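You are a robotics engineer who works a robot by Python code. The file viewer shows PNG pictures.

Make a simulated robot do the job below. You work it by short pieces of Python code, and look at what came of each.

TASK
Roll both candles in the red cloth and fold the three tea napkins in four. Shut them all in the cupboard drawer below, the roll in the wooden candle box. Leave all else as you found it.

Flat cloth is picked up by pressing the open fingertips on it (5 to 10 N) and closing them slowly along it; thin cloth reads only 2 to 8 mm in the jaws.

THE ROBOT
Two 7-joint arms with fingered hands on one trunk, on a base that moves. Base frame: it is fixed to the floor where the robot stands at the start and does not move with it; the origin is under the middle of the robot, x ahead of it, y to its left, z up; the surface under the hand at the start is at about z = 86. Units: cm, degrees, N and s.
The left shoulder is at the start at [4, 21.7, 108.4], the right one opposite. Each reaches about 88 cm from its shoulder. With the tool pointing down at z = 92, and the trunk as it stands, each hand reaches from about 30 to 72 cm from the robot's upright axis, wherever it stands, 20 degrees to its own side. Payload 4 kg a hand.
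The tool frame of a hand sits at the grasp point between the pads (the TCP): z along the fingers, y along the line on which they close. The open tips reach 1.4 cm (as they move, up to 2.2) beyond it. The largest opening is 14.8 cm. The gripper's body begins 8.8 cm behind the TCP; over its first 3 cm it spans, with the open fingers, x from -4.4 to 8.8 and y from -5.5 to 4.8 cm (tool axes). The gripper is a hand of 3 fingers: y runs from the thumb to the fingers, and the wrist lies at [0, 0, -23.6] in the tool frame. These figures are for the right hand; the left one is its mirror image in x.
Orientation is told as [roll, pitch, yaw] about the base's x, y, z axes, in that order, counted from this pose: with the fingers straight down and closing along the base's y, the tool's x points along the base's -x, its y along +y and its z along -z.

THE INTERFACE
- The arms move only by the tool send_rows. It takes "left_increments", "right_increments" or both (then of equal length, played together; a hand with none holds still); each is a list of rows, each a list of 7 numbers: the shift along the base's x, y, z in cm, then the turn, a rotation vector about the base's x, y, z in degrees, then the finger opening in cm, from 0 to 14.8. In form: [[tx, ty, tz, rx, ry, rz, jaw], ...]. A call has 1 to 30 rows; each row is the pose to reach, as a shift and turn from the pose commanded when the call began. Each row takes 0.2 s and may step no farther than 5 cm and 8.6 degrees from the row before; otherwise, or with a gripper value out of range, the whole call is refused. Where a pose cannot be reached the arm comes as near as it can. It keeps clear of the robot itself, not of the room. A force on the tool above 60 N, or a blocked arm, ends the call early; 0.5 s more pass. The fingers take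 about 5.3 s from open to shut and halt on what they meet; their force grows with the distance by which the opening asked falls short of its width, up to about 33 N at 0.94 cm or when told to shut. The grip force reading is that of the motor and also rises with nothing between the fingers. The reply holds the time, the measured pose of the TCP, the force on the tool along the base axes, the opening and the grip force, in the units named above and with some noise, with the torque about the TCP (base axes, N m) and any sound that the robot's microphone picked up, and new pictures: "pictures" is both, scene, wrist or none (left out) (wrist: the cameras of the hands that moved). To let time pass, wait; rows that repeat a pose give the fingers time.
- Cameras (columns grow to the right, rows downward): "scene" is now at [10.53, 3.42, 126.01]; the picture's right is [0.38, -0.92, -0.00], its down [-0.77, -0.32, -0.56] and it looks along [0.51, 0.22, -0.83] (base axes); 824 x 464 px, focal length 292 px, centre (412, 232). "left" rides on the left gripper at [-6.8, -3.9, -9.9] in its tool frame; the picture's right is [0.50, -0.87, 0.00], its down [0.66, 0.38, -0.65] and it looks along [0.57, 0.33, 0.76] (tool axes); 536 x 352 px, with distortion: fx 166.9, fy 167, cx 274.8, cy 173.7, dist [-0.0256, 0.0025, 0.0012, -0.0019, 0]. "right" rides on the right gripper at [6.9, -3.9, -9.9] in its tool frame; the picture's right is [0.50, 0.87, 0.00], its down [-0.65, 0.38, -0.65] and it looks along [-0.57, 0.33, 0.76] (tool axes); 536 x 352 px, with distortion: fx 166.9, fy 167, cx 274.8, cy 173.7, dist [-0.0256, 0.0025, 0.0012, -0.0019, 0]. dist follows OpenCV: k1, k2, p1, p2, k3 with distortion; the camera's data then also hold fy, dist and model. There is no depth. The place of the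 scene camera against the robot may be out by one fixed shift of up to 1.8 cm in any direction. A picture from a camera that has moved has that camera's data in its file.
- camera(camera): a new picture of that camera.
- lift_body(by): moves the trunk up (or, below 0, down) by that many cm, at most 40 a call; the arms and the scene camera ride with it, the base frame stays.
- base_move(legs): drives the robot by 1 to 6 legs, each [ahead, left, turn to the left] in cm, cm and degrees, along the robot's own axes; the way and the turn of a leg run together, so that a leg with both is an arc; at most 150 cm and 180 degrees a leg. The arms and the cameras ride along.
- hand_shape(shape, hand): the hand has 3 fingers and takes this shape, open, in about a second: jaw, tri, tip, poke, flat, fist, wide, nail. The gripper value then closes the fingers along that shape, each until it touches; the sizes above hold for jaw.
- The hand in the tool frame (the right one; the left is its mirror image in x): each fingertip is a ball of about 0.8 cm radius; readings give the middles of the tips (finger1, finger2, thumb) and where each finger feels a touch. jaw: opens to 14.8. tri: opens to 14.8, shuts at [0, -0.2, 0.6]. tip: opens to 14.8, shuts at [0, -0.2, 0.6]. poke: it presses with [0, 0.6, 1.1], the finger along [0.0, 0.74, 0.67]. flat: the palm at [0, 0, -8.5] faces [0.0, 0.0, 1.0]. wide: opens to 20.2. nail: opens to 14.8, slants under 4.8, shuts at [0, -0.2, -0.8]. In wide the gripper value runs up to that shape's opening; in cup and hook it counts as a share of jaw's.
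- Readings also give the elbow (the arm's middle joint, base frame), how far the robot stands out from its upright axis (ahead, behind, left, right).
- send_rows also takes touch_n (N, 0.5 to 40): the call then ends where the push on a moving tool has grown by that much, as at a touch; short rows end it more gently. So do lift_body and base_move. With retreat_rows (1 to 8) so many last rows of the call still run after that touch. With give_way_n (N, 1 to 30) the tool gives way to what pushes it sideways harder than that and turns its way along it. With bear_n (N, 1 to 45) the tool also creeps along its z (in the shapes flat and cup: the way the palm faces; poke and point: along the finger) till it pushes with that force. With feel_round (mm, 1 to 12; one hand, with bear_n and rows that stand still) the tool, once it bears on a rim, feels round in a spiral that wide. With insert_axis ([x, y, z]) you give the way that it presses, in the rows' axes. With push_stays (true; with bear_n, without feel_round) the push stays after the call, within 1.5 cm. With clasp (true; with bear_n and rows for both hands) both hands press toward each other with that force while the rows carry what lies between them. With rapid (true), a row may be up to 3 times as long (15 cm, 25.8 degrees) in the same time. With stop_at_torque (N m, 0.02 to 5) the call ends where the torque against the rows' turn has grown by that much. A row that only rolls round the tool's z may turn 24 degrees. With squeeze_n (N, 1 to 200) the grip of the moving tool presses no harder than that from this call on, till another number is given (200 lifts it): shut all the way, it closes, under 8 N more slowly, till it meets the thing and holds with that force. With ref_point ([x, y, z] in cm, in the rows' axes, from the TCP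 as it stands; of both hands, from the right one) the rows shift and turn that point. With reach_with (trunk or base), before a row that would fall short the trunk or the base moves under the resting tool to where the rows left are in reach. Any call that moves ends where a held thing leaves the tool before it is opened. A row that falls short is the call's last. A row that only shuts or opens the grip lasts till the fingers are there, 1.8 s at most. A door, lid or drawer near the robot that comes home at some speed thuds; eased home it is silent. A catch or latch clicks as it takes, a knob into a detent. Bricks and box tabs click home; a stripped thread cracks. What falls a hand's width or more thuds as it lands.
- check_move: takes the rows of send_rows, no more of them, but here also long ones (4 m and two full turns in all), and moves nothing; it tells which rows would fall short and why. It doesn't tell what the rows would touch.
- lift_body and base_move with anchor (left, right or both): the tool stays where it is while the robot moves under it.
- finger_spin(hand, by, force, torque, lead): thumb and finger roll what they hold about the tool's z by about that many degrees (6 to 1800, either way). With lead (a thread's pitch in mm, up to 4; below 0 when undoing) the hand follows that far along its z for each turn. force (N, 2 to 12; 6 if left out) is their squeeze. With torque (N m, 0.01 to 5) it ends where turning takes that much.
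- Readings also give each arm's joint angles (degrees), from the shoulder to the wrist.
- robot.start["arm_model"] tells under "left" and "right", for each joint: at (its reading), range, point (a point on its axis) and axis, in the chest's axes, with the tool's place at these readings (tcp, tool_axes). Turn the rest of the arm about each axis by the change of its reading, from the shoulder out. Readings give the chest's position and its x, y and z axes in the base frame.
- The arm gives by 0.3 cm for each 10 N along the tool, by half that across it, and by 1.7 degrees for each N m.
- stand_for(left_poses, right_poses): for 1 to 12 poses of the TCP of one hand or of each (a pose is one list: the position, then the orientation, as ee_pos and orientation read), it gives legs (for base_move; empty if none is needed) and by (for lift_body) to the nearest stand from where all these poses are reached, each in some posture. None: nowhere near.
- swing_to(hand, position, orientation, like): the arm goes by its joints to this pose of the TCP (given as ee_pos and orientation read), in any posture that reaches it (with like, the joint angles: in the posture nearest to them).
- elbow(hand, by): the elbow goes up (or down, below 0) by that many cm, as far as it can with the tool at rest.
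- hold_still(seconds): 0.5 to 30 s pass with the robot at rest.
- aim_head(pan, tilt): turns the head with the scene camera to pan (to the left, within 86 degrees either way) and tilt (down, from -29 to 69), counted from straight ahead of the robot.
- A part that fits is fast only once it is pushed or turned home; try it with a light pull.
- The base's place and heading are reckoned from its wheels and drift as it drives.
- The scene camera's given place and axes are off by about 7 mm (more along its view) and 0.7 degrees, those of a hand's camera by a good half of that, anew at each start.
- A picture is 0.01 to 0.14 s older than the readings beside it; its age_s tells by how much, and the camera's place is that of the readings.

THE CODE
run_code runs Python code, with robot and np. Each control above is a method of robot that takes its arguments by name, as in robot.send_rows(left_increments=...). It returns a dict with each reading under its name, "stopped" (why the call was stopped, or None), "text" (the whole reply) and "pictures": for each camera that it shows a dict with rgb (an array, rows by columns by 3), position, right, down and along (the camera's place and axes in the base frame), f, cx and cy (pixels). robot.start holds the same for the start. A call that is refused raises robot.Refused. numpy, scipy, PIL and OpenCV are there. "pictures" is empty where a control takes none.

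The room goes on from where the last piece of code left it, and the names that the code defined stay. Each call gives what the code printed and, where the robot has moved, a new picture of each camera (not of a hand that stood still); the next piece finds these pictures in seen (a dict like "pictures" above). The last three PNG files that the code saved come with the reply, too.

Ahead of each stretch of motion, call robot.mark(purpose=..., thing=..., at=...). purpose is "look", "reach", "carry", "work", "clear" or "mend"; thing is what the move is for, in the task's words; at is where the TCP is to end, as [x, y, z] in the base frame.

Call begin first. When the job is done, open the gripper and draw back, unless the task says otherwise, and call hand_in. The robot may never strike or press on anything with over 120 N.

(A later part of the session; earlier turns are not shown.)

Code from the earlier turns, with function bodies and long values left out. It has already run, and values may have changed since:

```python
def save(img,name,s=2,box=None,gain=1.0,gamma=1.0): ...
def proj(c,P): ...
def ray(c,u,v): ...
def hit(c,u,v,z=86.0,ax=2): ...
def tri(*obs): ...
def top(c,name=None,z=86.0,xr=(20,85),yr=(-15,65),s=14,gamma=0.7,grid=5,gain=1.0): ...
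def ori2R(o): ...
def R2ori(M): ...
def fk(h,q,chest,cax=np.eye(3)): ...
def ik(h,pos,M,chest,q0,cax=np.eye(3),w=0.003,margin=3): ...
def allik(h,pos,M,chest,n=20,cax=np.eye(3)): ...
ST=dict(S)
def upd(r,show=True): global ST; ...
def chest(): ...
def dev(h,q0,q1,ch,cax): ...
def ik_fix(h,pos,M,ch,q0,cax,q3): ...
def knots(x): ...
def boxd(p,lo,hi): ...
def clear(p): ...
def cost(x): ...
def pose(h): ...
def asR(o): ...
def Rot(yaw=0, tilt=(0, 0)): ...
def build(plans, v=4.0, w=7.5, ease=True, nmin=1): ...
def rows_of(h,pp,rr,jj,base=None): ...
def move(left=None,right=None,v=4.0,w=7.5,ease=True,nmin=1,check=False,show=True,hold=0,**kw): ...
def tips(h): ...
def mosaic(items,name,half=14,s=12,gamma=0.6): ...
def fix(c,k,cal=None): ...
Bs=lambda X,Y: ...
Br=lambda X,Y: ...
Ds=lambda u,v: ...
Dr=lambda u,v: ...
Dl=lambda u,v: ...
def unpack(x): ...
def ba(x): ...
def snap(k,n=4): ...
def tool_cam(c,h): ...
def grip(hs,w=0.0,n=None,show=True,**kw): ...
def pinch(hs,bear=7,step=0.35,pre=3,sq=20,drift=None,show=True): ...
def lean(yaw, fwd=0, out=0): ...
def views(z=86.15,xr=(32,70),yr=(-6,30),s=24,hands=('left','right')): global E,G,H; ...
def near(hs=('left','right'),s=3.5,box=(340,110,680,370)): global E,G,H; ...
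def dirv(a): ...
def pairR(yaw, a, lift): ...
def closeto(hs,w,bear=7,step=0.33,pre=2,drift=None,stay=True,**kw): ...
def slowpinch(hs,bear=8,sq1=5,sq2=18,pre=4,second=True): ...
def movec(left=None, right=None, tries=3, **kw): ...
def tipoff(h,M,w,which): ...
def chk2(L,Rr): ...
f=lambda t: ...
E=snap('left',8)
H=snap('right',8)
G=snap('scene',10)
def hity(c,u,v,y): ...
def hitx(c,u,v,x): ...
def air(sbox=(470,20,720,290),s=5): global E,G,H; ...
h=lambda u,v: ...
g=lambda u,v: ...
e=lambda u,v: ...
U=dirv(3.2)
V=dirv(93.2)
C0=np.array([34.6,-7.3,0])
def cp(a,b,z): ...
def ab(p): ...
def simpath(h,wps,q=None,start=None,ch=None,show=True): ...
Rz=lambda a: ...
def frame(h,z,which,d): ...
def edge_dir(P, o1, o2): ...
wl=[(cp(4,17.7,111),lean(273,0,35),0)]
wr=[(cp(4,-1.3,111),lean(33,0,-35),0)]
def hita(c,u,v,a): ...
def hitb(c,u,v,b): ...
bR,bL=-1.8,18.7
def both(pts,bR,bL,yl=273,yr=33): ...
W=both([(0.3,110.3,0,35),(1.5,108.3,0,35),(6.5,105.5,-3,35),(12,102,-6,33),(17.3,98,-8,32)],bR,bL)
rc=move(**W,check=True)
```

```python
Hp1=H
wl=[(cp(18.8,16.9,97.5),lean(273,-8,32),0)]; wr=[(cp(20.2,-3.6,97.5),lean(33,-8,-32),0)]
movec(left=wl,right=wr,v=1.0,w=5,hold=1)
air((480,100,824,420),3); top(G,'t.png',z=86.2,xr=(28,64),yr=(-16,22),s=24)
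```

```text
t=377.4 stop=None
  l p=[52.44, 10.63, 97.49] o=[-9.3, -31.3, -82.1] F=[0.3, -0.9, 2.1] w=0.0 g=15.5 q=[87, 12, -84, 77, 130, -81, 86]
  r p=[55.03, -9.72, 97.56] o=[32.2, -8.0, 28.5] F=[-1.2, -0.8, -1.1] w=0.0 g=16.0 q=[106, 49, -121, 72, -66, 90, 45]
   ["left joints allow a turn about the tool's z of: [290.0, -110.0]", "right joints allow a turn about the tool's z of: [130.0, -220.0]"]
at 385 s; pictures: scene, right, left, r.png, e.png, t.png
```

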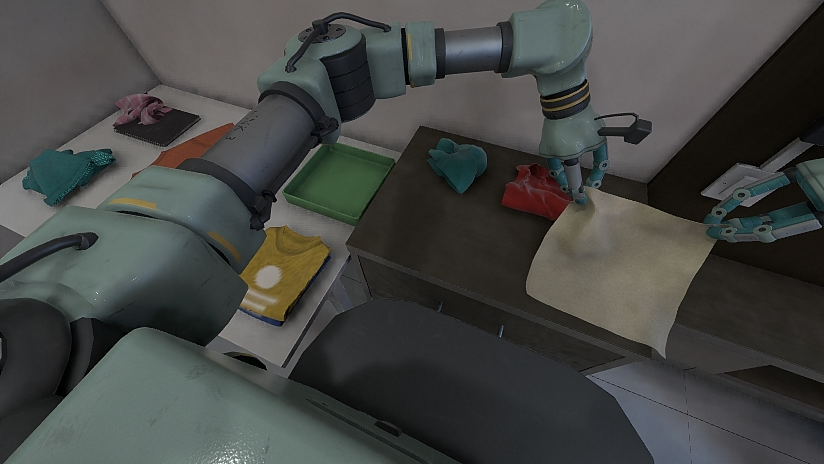

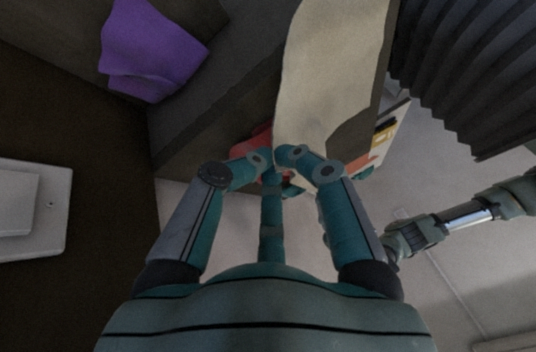

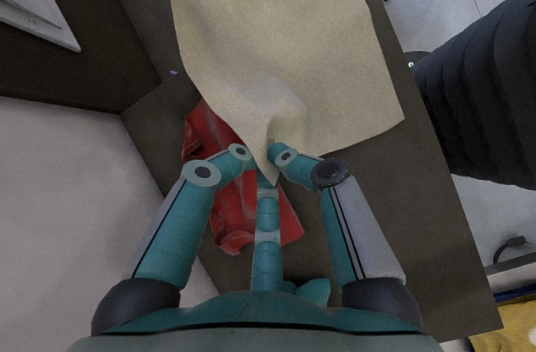

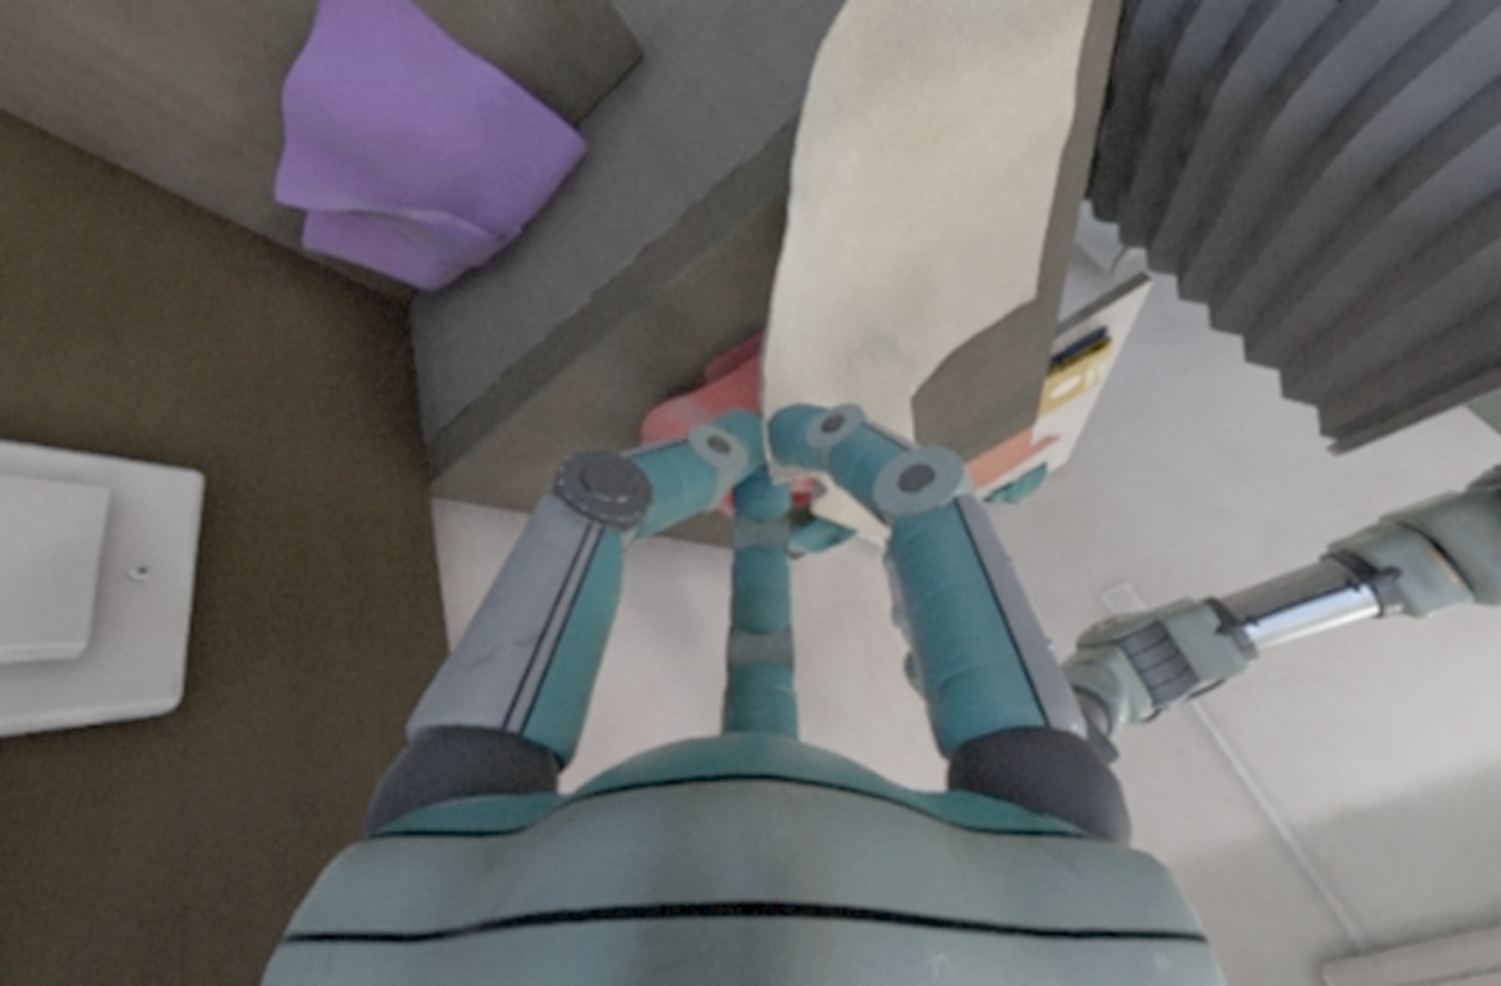

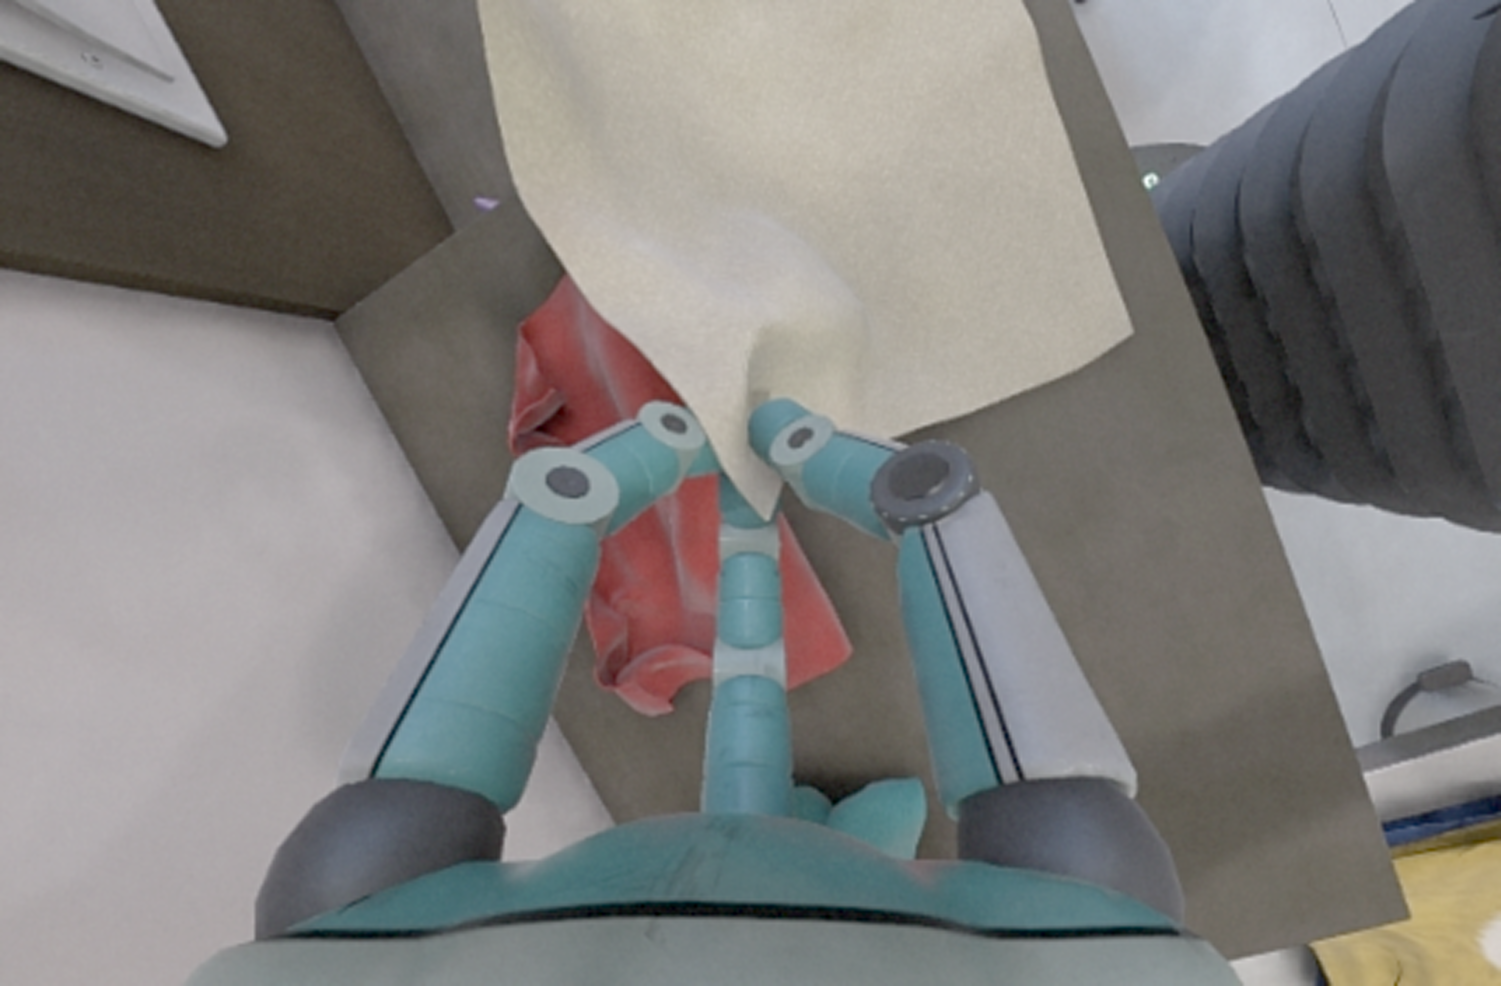

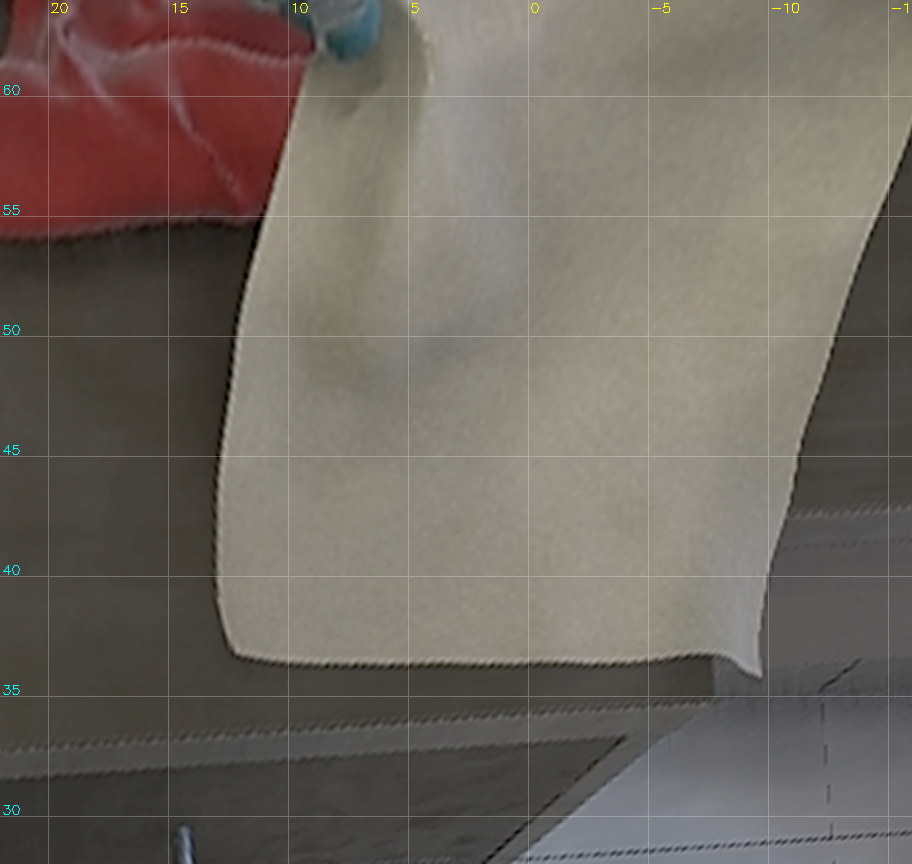

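```python
Hp2=H
print(tri((G,526.5,292),(E,404.6,119.6)))
def bothxy(pts,yR,yL,yl=271,yr=31,dxl=0,dxr=0):
    return dict(left=[((x+dxl,yL,z),lean(yl,f,o),0) for x,z,f,o in pts], right=[((x+dxr,yR,z),lean(yr,f,-o),0) for x,z,f,o in pts])
W=bothxy([(49.5,97.3,0,31),(44.5,96.3,8,30),(40.5,93.4,15,29),(38.2,89.8,20,28)],-9.5,11.1,dxr=-0.2)
rc=move(**W,check=True)
if 'every row' in rc['text']:
    robot.mark(purpose='work',thing='beige tea napkin, first fold',at=list(map(float,W['left'][-1][0])))
    movec(**W,v=1.6,w=4,hold=1)
air((480,180,760,420),4); top(G,'t.png',z=86.4,xr=(28,58),yr=(-16,22),s=28)
```

```text
(array([36.72, 12.23, 86.67]), array([0.11, 0.11]))
7 rows: every row is in reach
left fingertips at the last pose, as now bent (base frame): [[38.9, 10.2, 89.7], [38.9, 11.2, 89.2], [37.7, 10.7, 89.0]]
right fingertips at the last pose, as now bent (base frame): [[37.2, -9.1, 88.8], [38.4, -8.7, 89.5], [38.5, -9.6, 89.1]]
t=392.2 stop=None
  l p=[38.17, 11.08, 89.85] o=[23.5, -25.4, -99.6] F=[1.0, -0.9, 1.9] w=0.0 g=15.5 q=[80, 17, -97, 130, 70, -82, 135]
  r p=[37.95, -9.49, 89.79] o=[15.4, -30.4, 31.5] F=[-0.1, 2.3, -1.6] w=0.0 g=16.3 q=[108, 85, -128, 134, -110, 48, 92]
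   ["left joints allow a turn about the tool's z of: [360.0, -40.0]", "right joints allow a turn about the tool's z of: [80.0, -260.0]"]
at 392 s; pictures: scene, right, left, r.png, e.png, t.png
```

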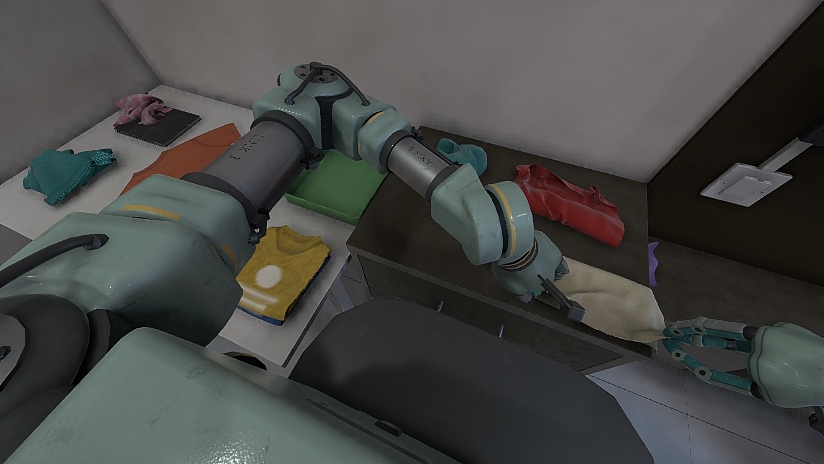

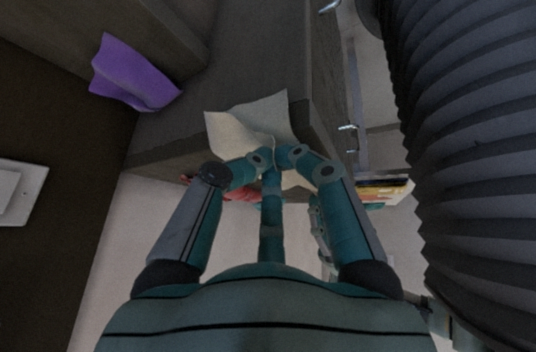

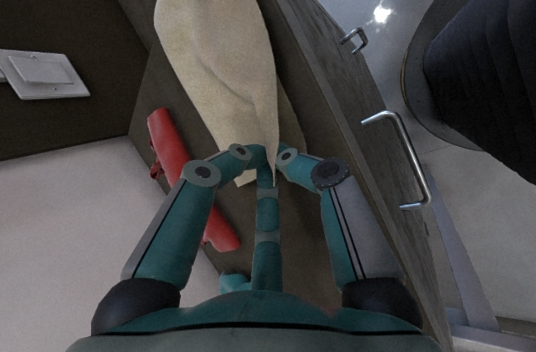

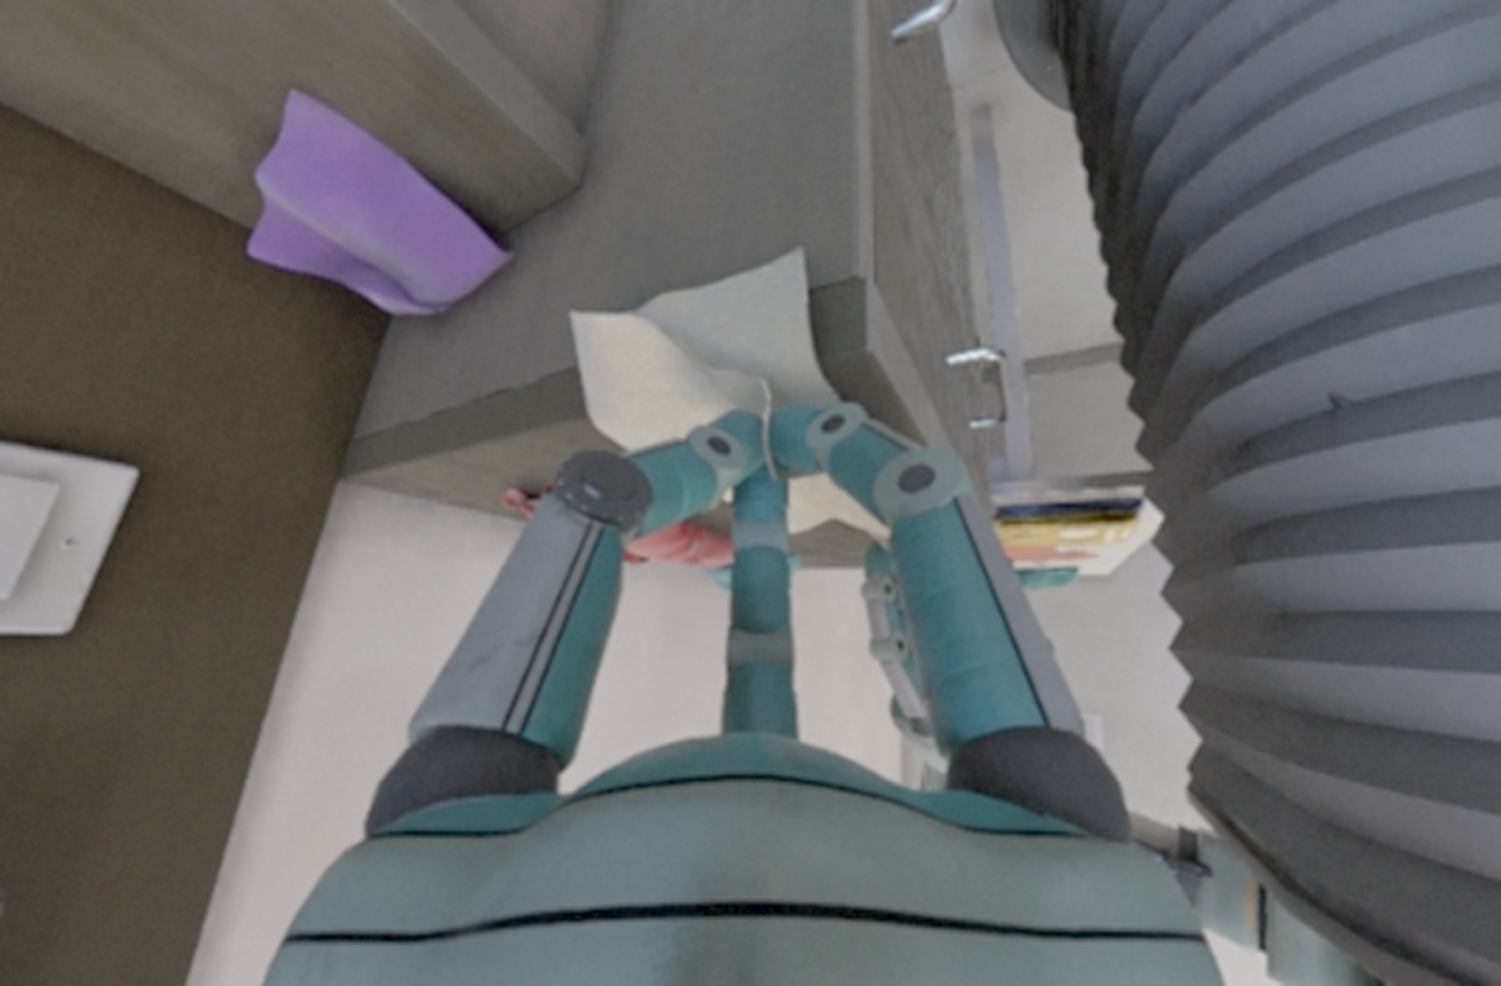

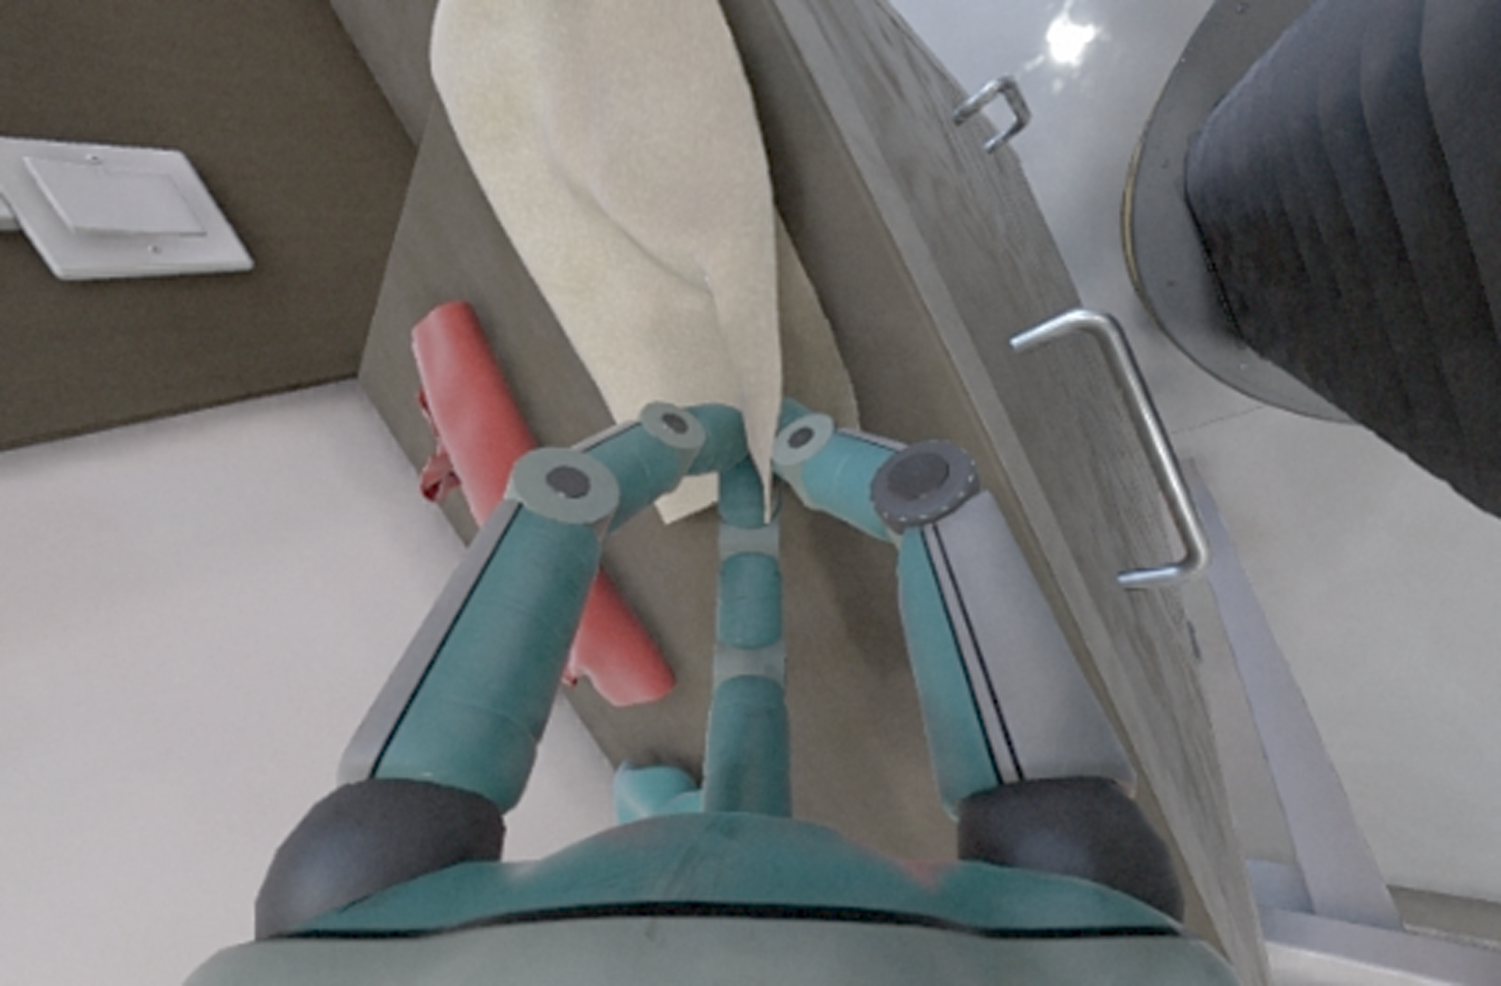

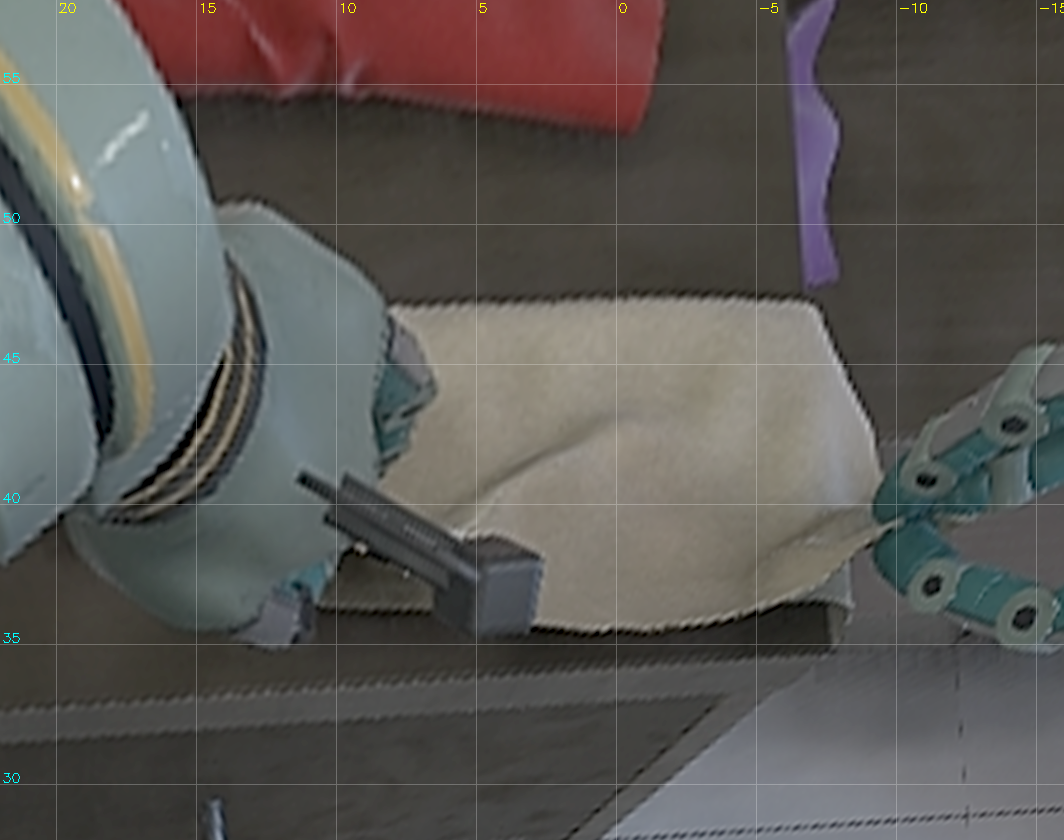

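```python
Hp3=H
W=bothxy([(37.3,88.8,20,28)],-9.5,11.1,dxr=-0.2)
move(**W,v=0.8,w=4)
robot.mark(purpose='clear',thing='beige tea napkin',at=[37,17,99])
Ml=lean(271,20,28); Mr=lean(31,20,-28)
move(left=[((37.2,11.2,88.9),Ml,1.5),((36.8,11.5,89.2),Ml,3.6),((35.6,13.6,91.5),Ml,4.0),((37,19,99),lean(271,10,28),4.0)],
     right=[((37.0,-9.6,88.9),Mr,1.5),((36.6,-9.9,89.0),Mr,3.6),((36.0,-12.5,90.5),Mr,4.0),((39,-16,91),lean(31,12,-45),4.0)],v=2.5,w=6,hold=1)
air((480,180,760,420),4); top(G,'t.png',z=86.4,xr=(28,58),yr=(-16,22),s=28)
```

```text
t=393.5 stop=None
  l p=[37.31, 11.1, 88.75] o=[23.4, -25.4, -99.0] F=[1.4, -0.7, 1.3] w=0.0 g=16.2 q=[78, 17, -98, 131, 68, -83, 137]
  r p=[37.11, -9.56, 88.8] o=[15.4, -30.8, 31.9] F=[-0.7, 1.9, -1.4] w=0.0 g=16.4 q=[107, 86, -129, 134, -112, 46, 92]
   ["left joints allow a turn about the tool's z of: [360.0, -40.0]", "right joints allow a turn about the tool's z of: [80.0, -260.0]"]
t=396.9 stop=None
  l p=[37.02, 19.0, 99.01] o=[12.2, -27.2, -94.5] F=[0.8, -1.6, 1.4] w=3.98 g=0.1 q=[94, 33, -91, 134, 99, -73, 120]
  r p=[38.98, -16.0, 90.95] o=[36.6, -30.3, 25.6] F=[-2.1, 1.7, -1.4] w=4.13 g=0.0 q=[107, 88, -126, 108, -64, 62, 37]
   ["left joints allow a turn about the tool's z of: [300.0, -50.0]", "right joints allow a turn about the tool's z of: [130.0, -210.0]"]
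at 397 s; pictures: scene, right, left, r.png, e.png, t.png
```

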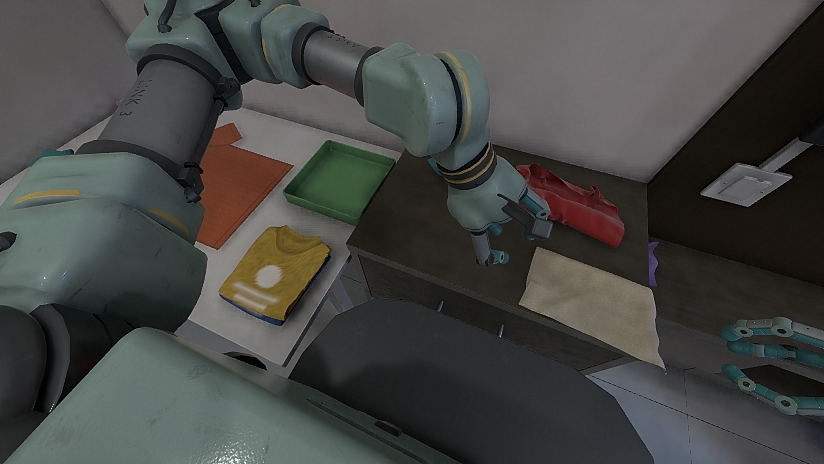

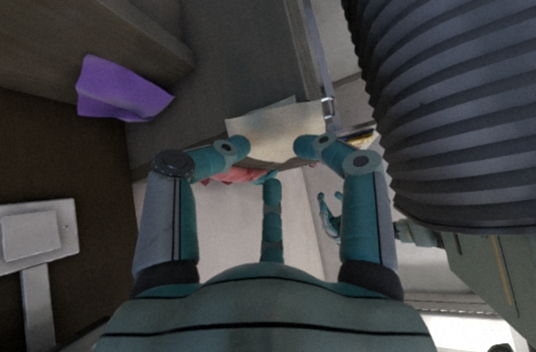

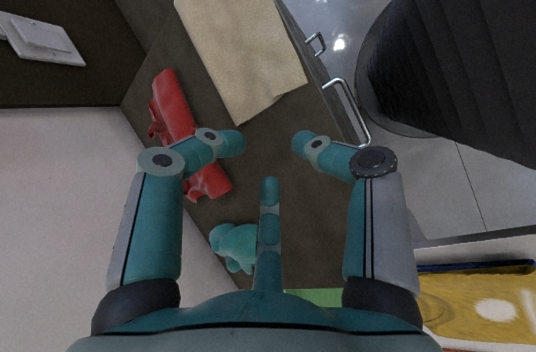

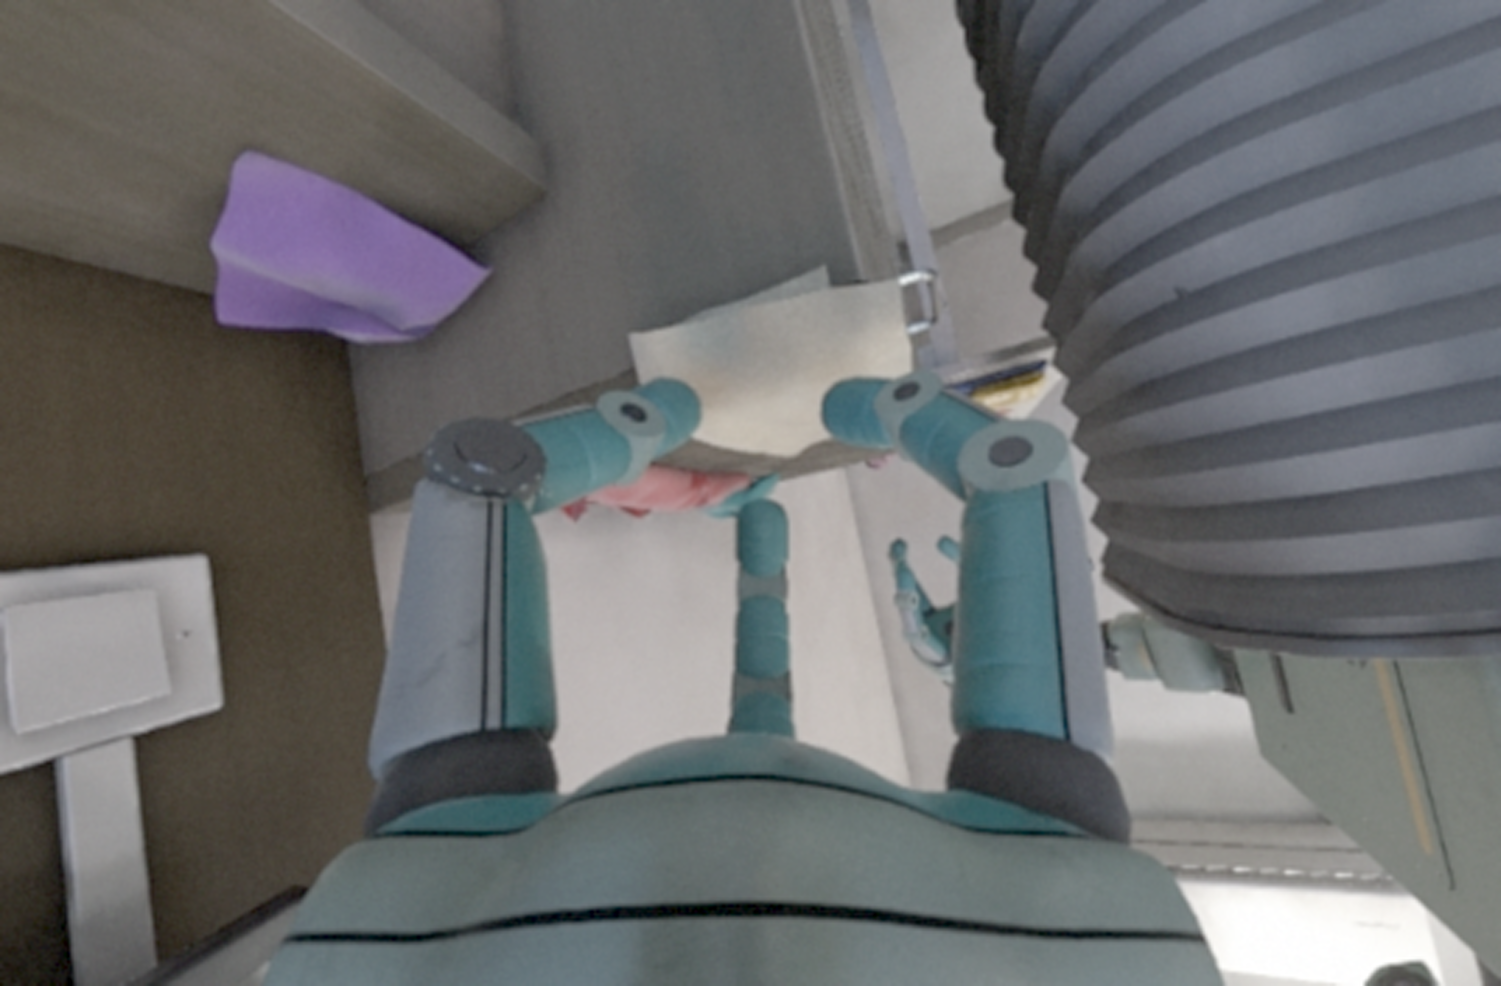

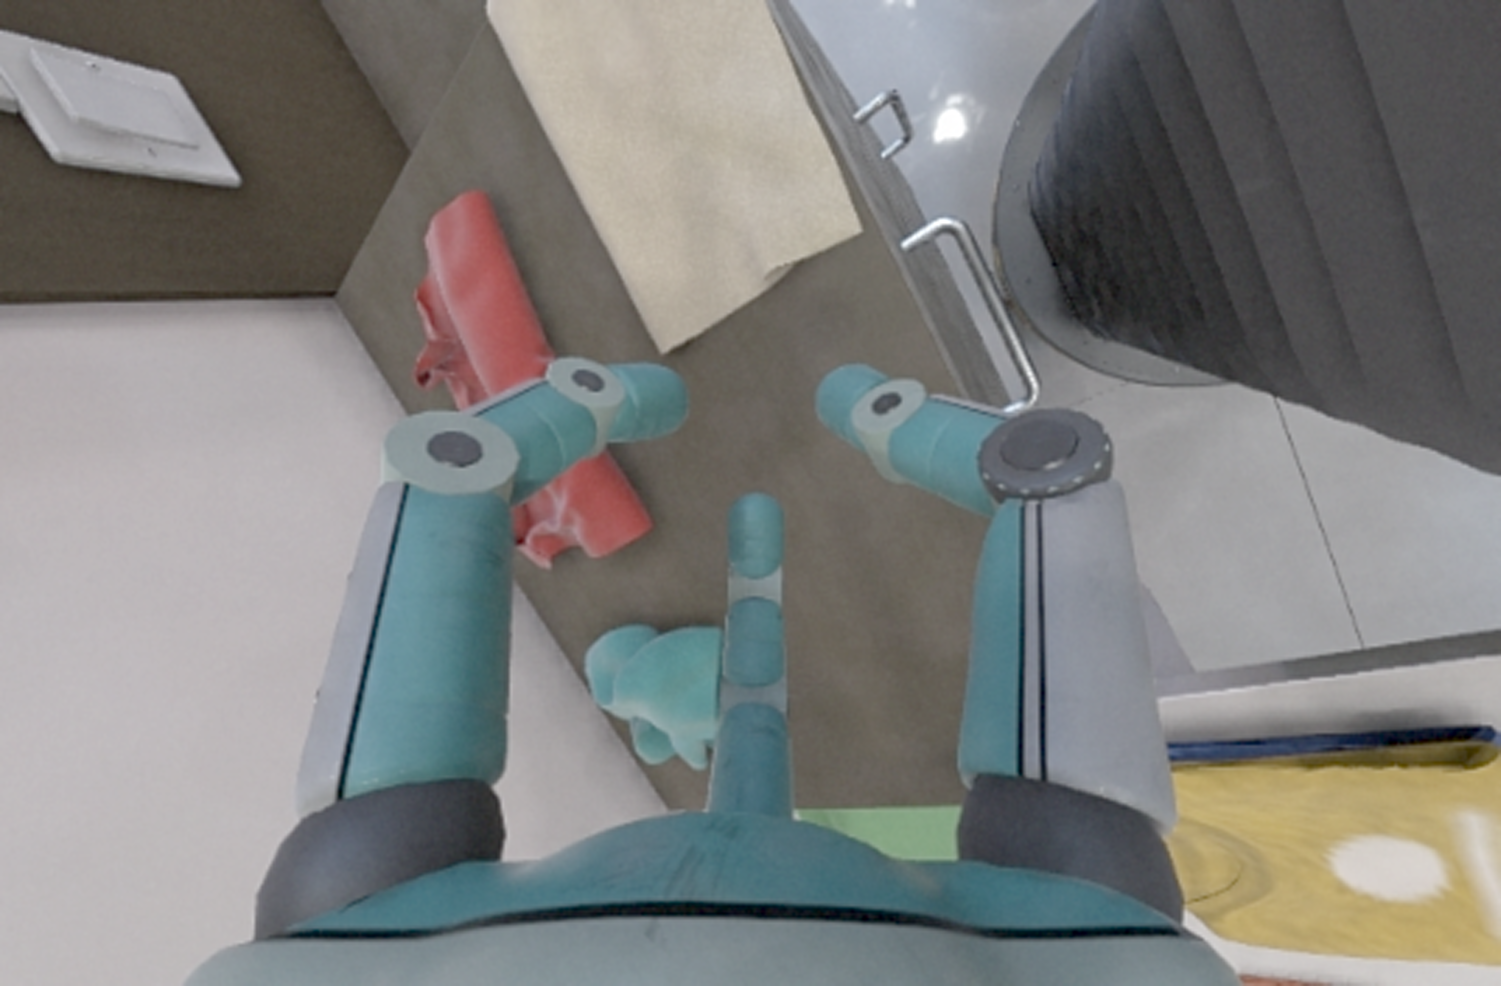

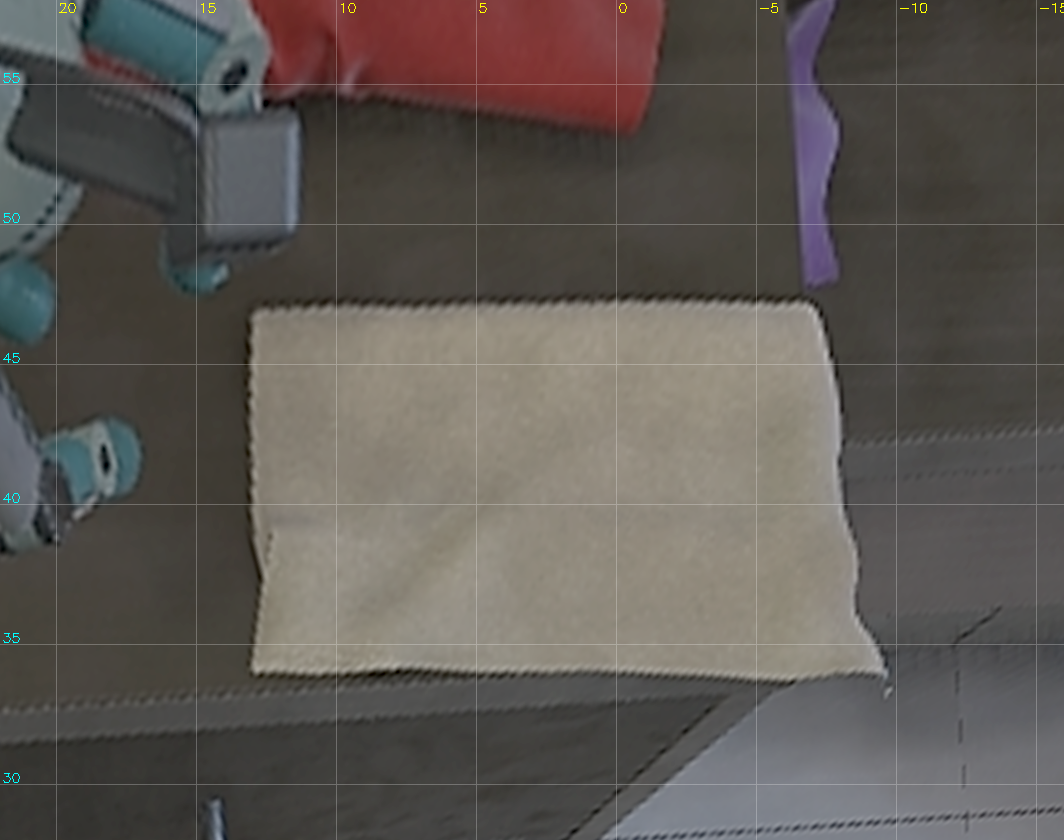

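```python
H0=H
M=pairR(270,180,5); w=14.0
o=(tipoff('left',M,w,'f1')+tipoff('left',M,w,'f2'))/2
P=np.array([45.4,3.3,87.9])-o; print(P,o)
wl=[(P+[-1,3,5],M,11),(P,M,w)]
rc=move(left=wl,check=True)
if 'every row' in rc['text']:
    robot.mark(purpose='mend',thing='beige tea napkin, even the first fold',at=list(map(float,P)))
    move(left=wl,v=3,w=7)
    r=upd(robot.send_rows(left_increments=[[0,0,0,0,0,0,w]]*4+[[x,0,0,0,0,0,w] for x in (0.3,0.7,1.1,1.5,1.9,2.2,2.2)],bear_n=3))
    print(tips('left'),r.get('left_touch'))
air((480,180,760,420),4); top(G,'t.png',z=86.4,xr=(28,58),yr=(-16,22),s=28)
```

```text
[41.56713412  3.3        88.83762422] [ 3.83286588e+00 -8.88178420e-16 -9.37624216e-01]
18 rows: every row is in reach
left fingertips at the last pose, as now bent (base frame): [[42.9, 0.9, 88.1], [42.9, 5.7, 88.1], [38.7, 3.3, 88.5]]
t=401.0 stop=None
  l p=[41.51, 3.29, 88.84] o=[-4.9, 0.0, -90.1] F=[0.3, -0.4, 0.9] w=14.06 g=0.1 q=[93, -12, -105, 77, 128, -90, 110]
  r p=[38.98, -16.0, 90.97] o=[36.6, -30.3, 25.6] F=[-1.9, 1.3, -1.6] w=4.13 g=0.0 q=[107, 88, -126, 108, -64, 62, 38]
   ["left joints allow a turn about the tool's z of: [320.0, -80.0]"]
t=403.7 stop=None
  l p=[43.65, 3.25, 87.95] o=[-4.9, 0.0, -90.2] F=[1.4, -0.7, 0.4] w=14.09 g=0.1 q=[92, -13, -105, 71, 128, -91, 106]
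  r p=[38.98, -16.01, 90.97] o=[36.6, -30.3, 25.6] F=[-1.3, 1.3, -1.6] w=4.13 g=0.0 q=[107, 88, -126, 108, -64, 62, 38]
[[47.47 -3.45 87.11]
 [47.56  9.96 87.03]
 [35.91  3.29 88.01]] None
at 404 s; pictures: scene, left, r.png, e.png, t.png
```

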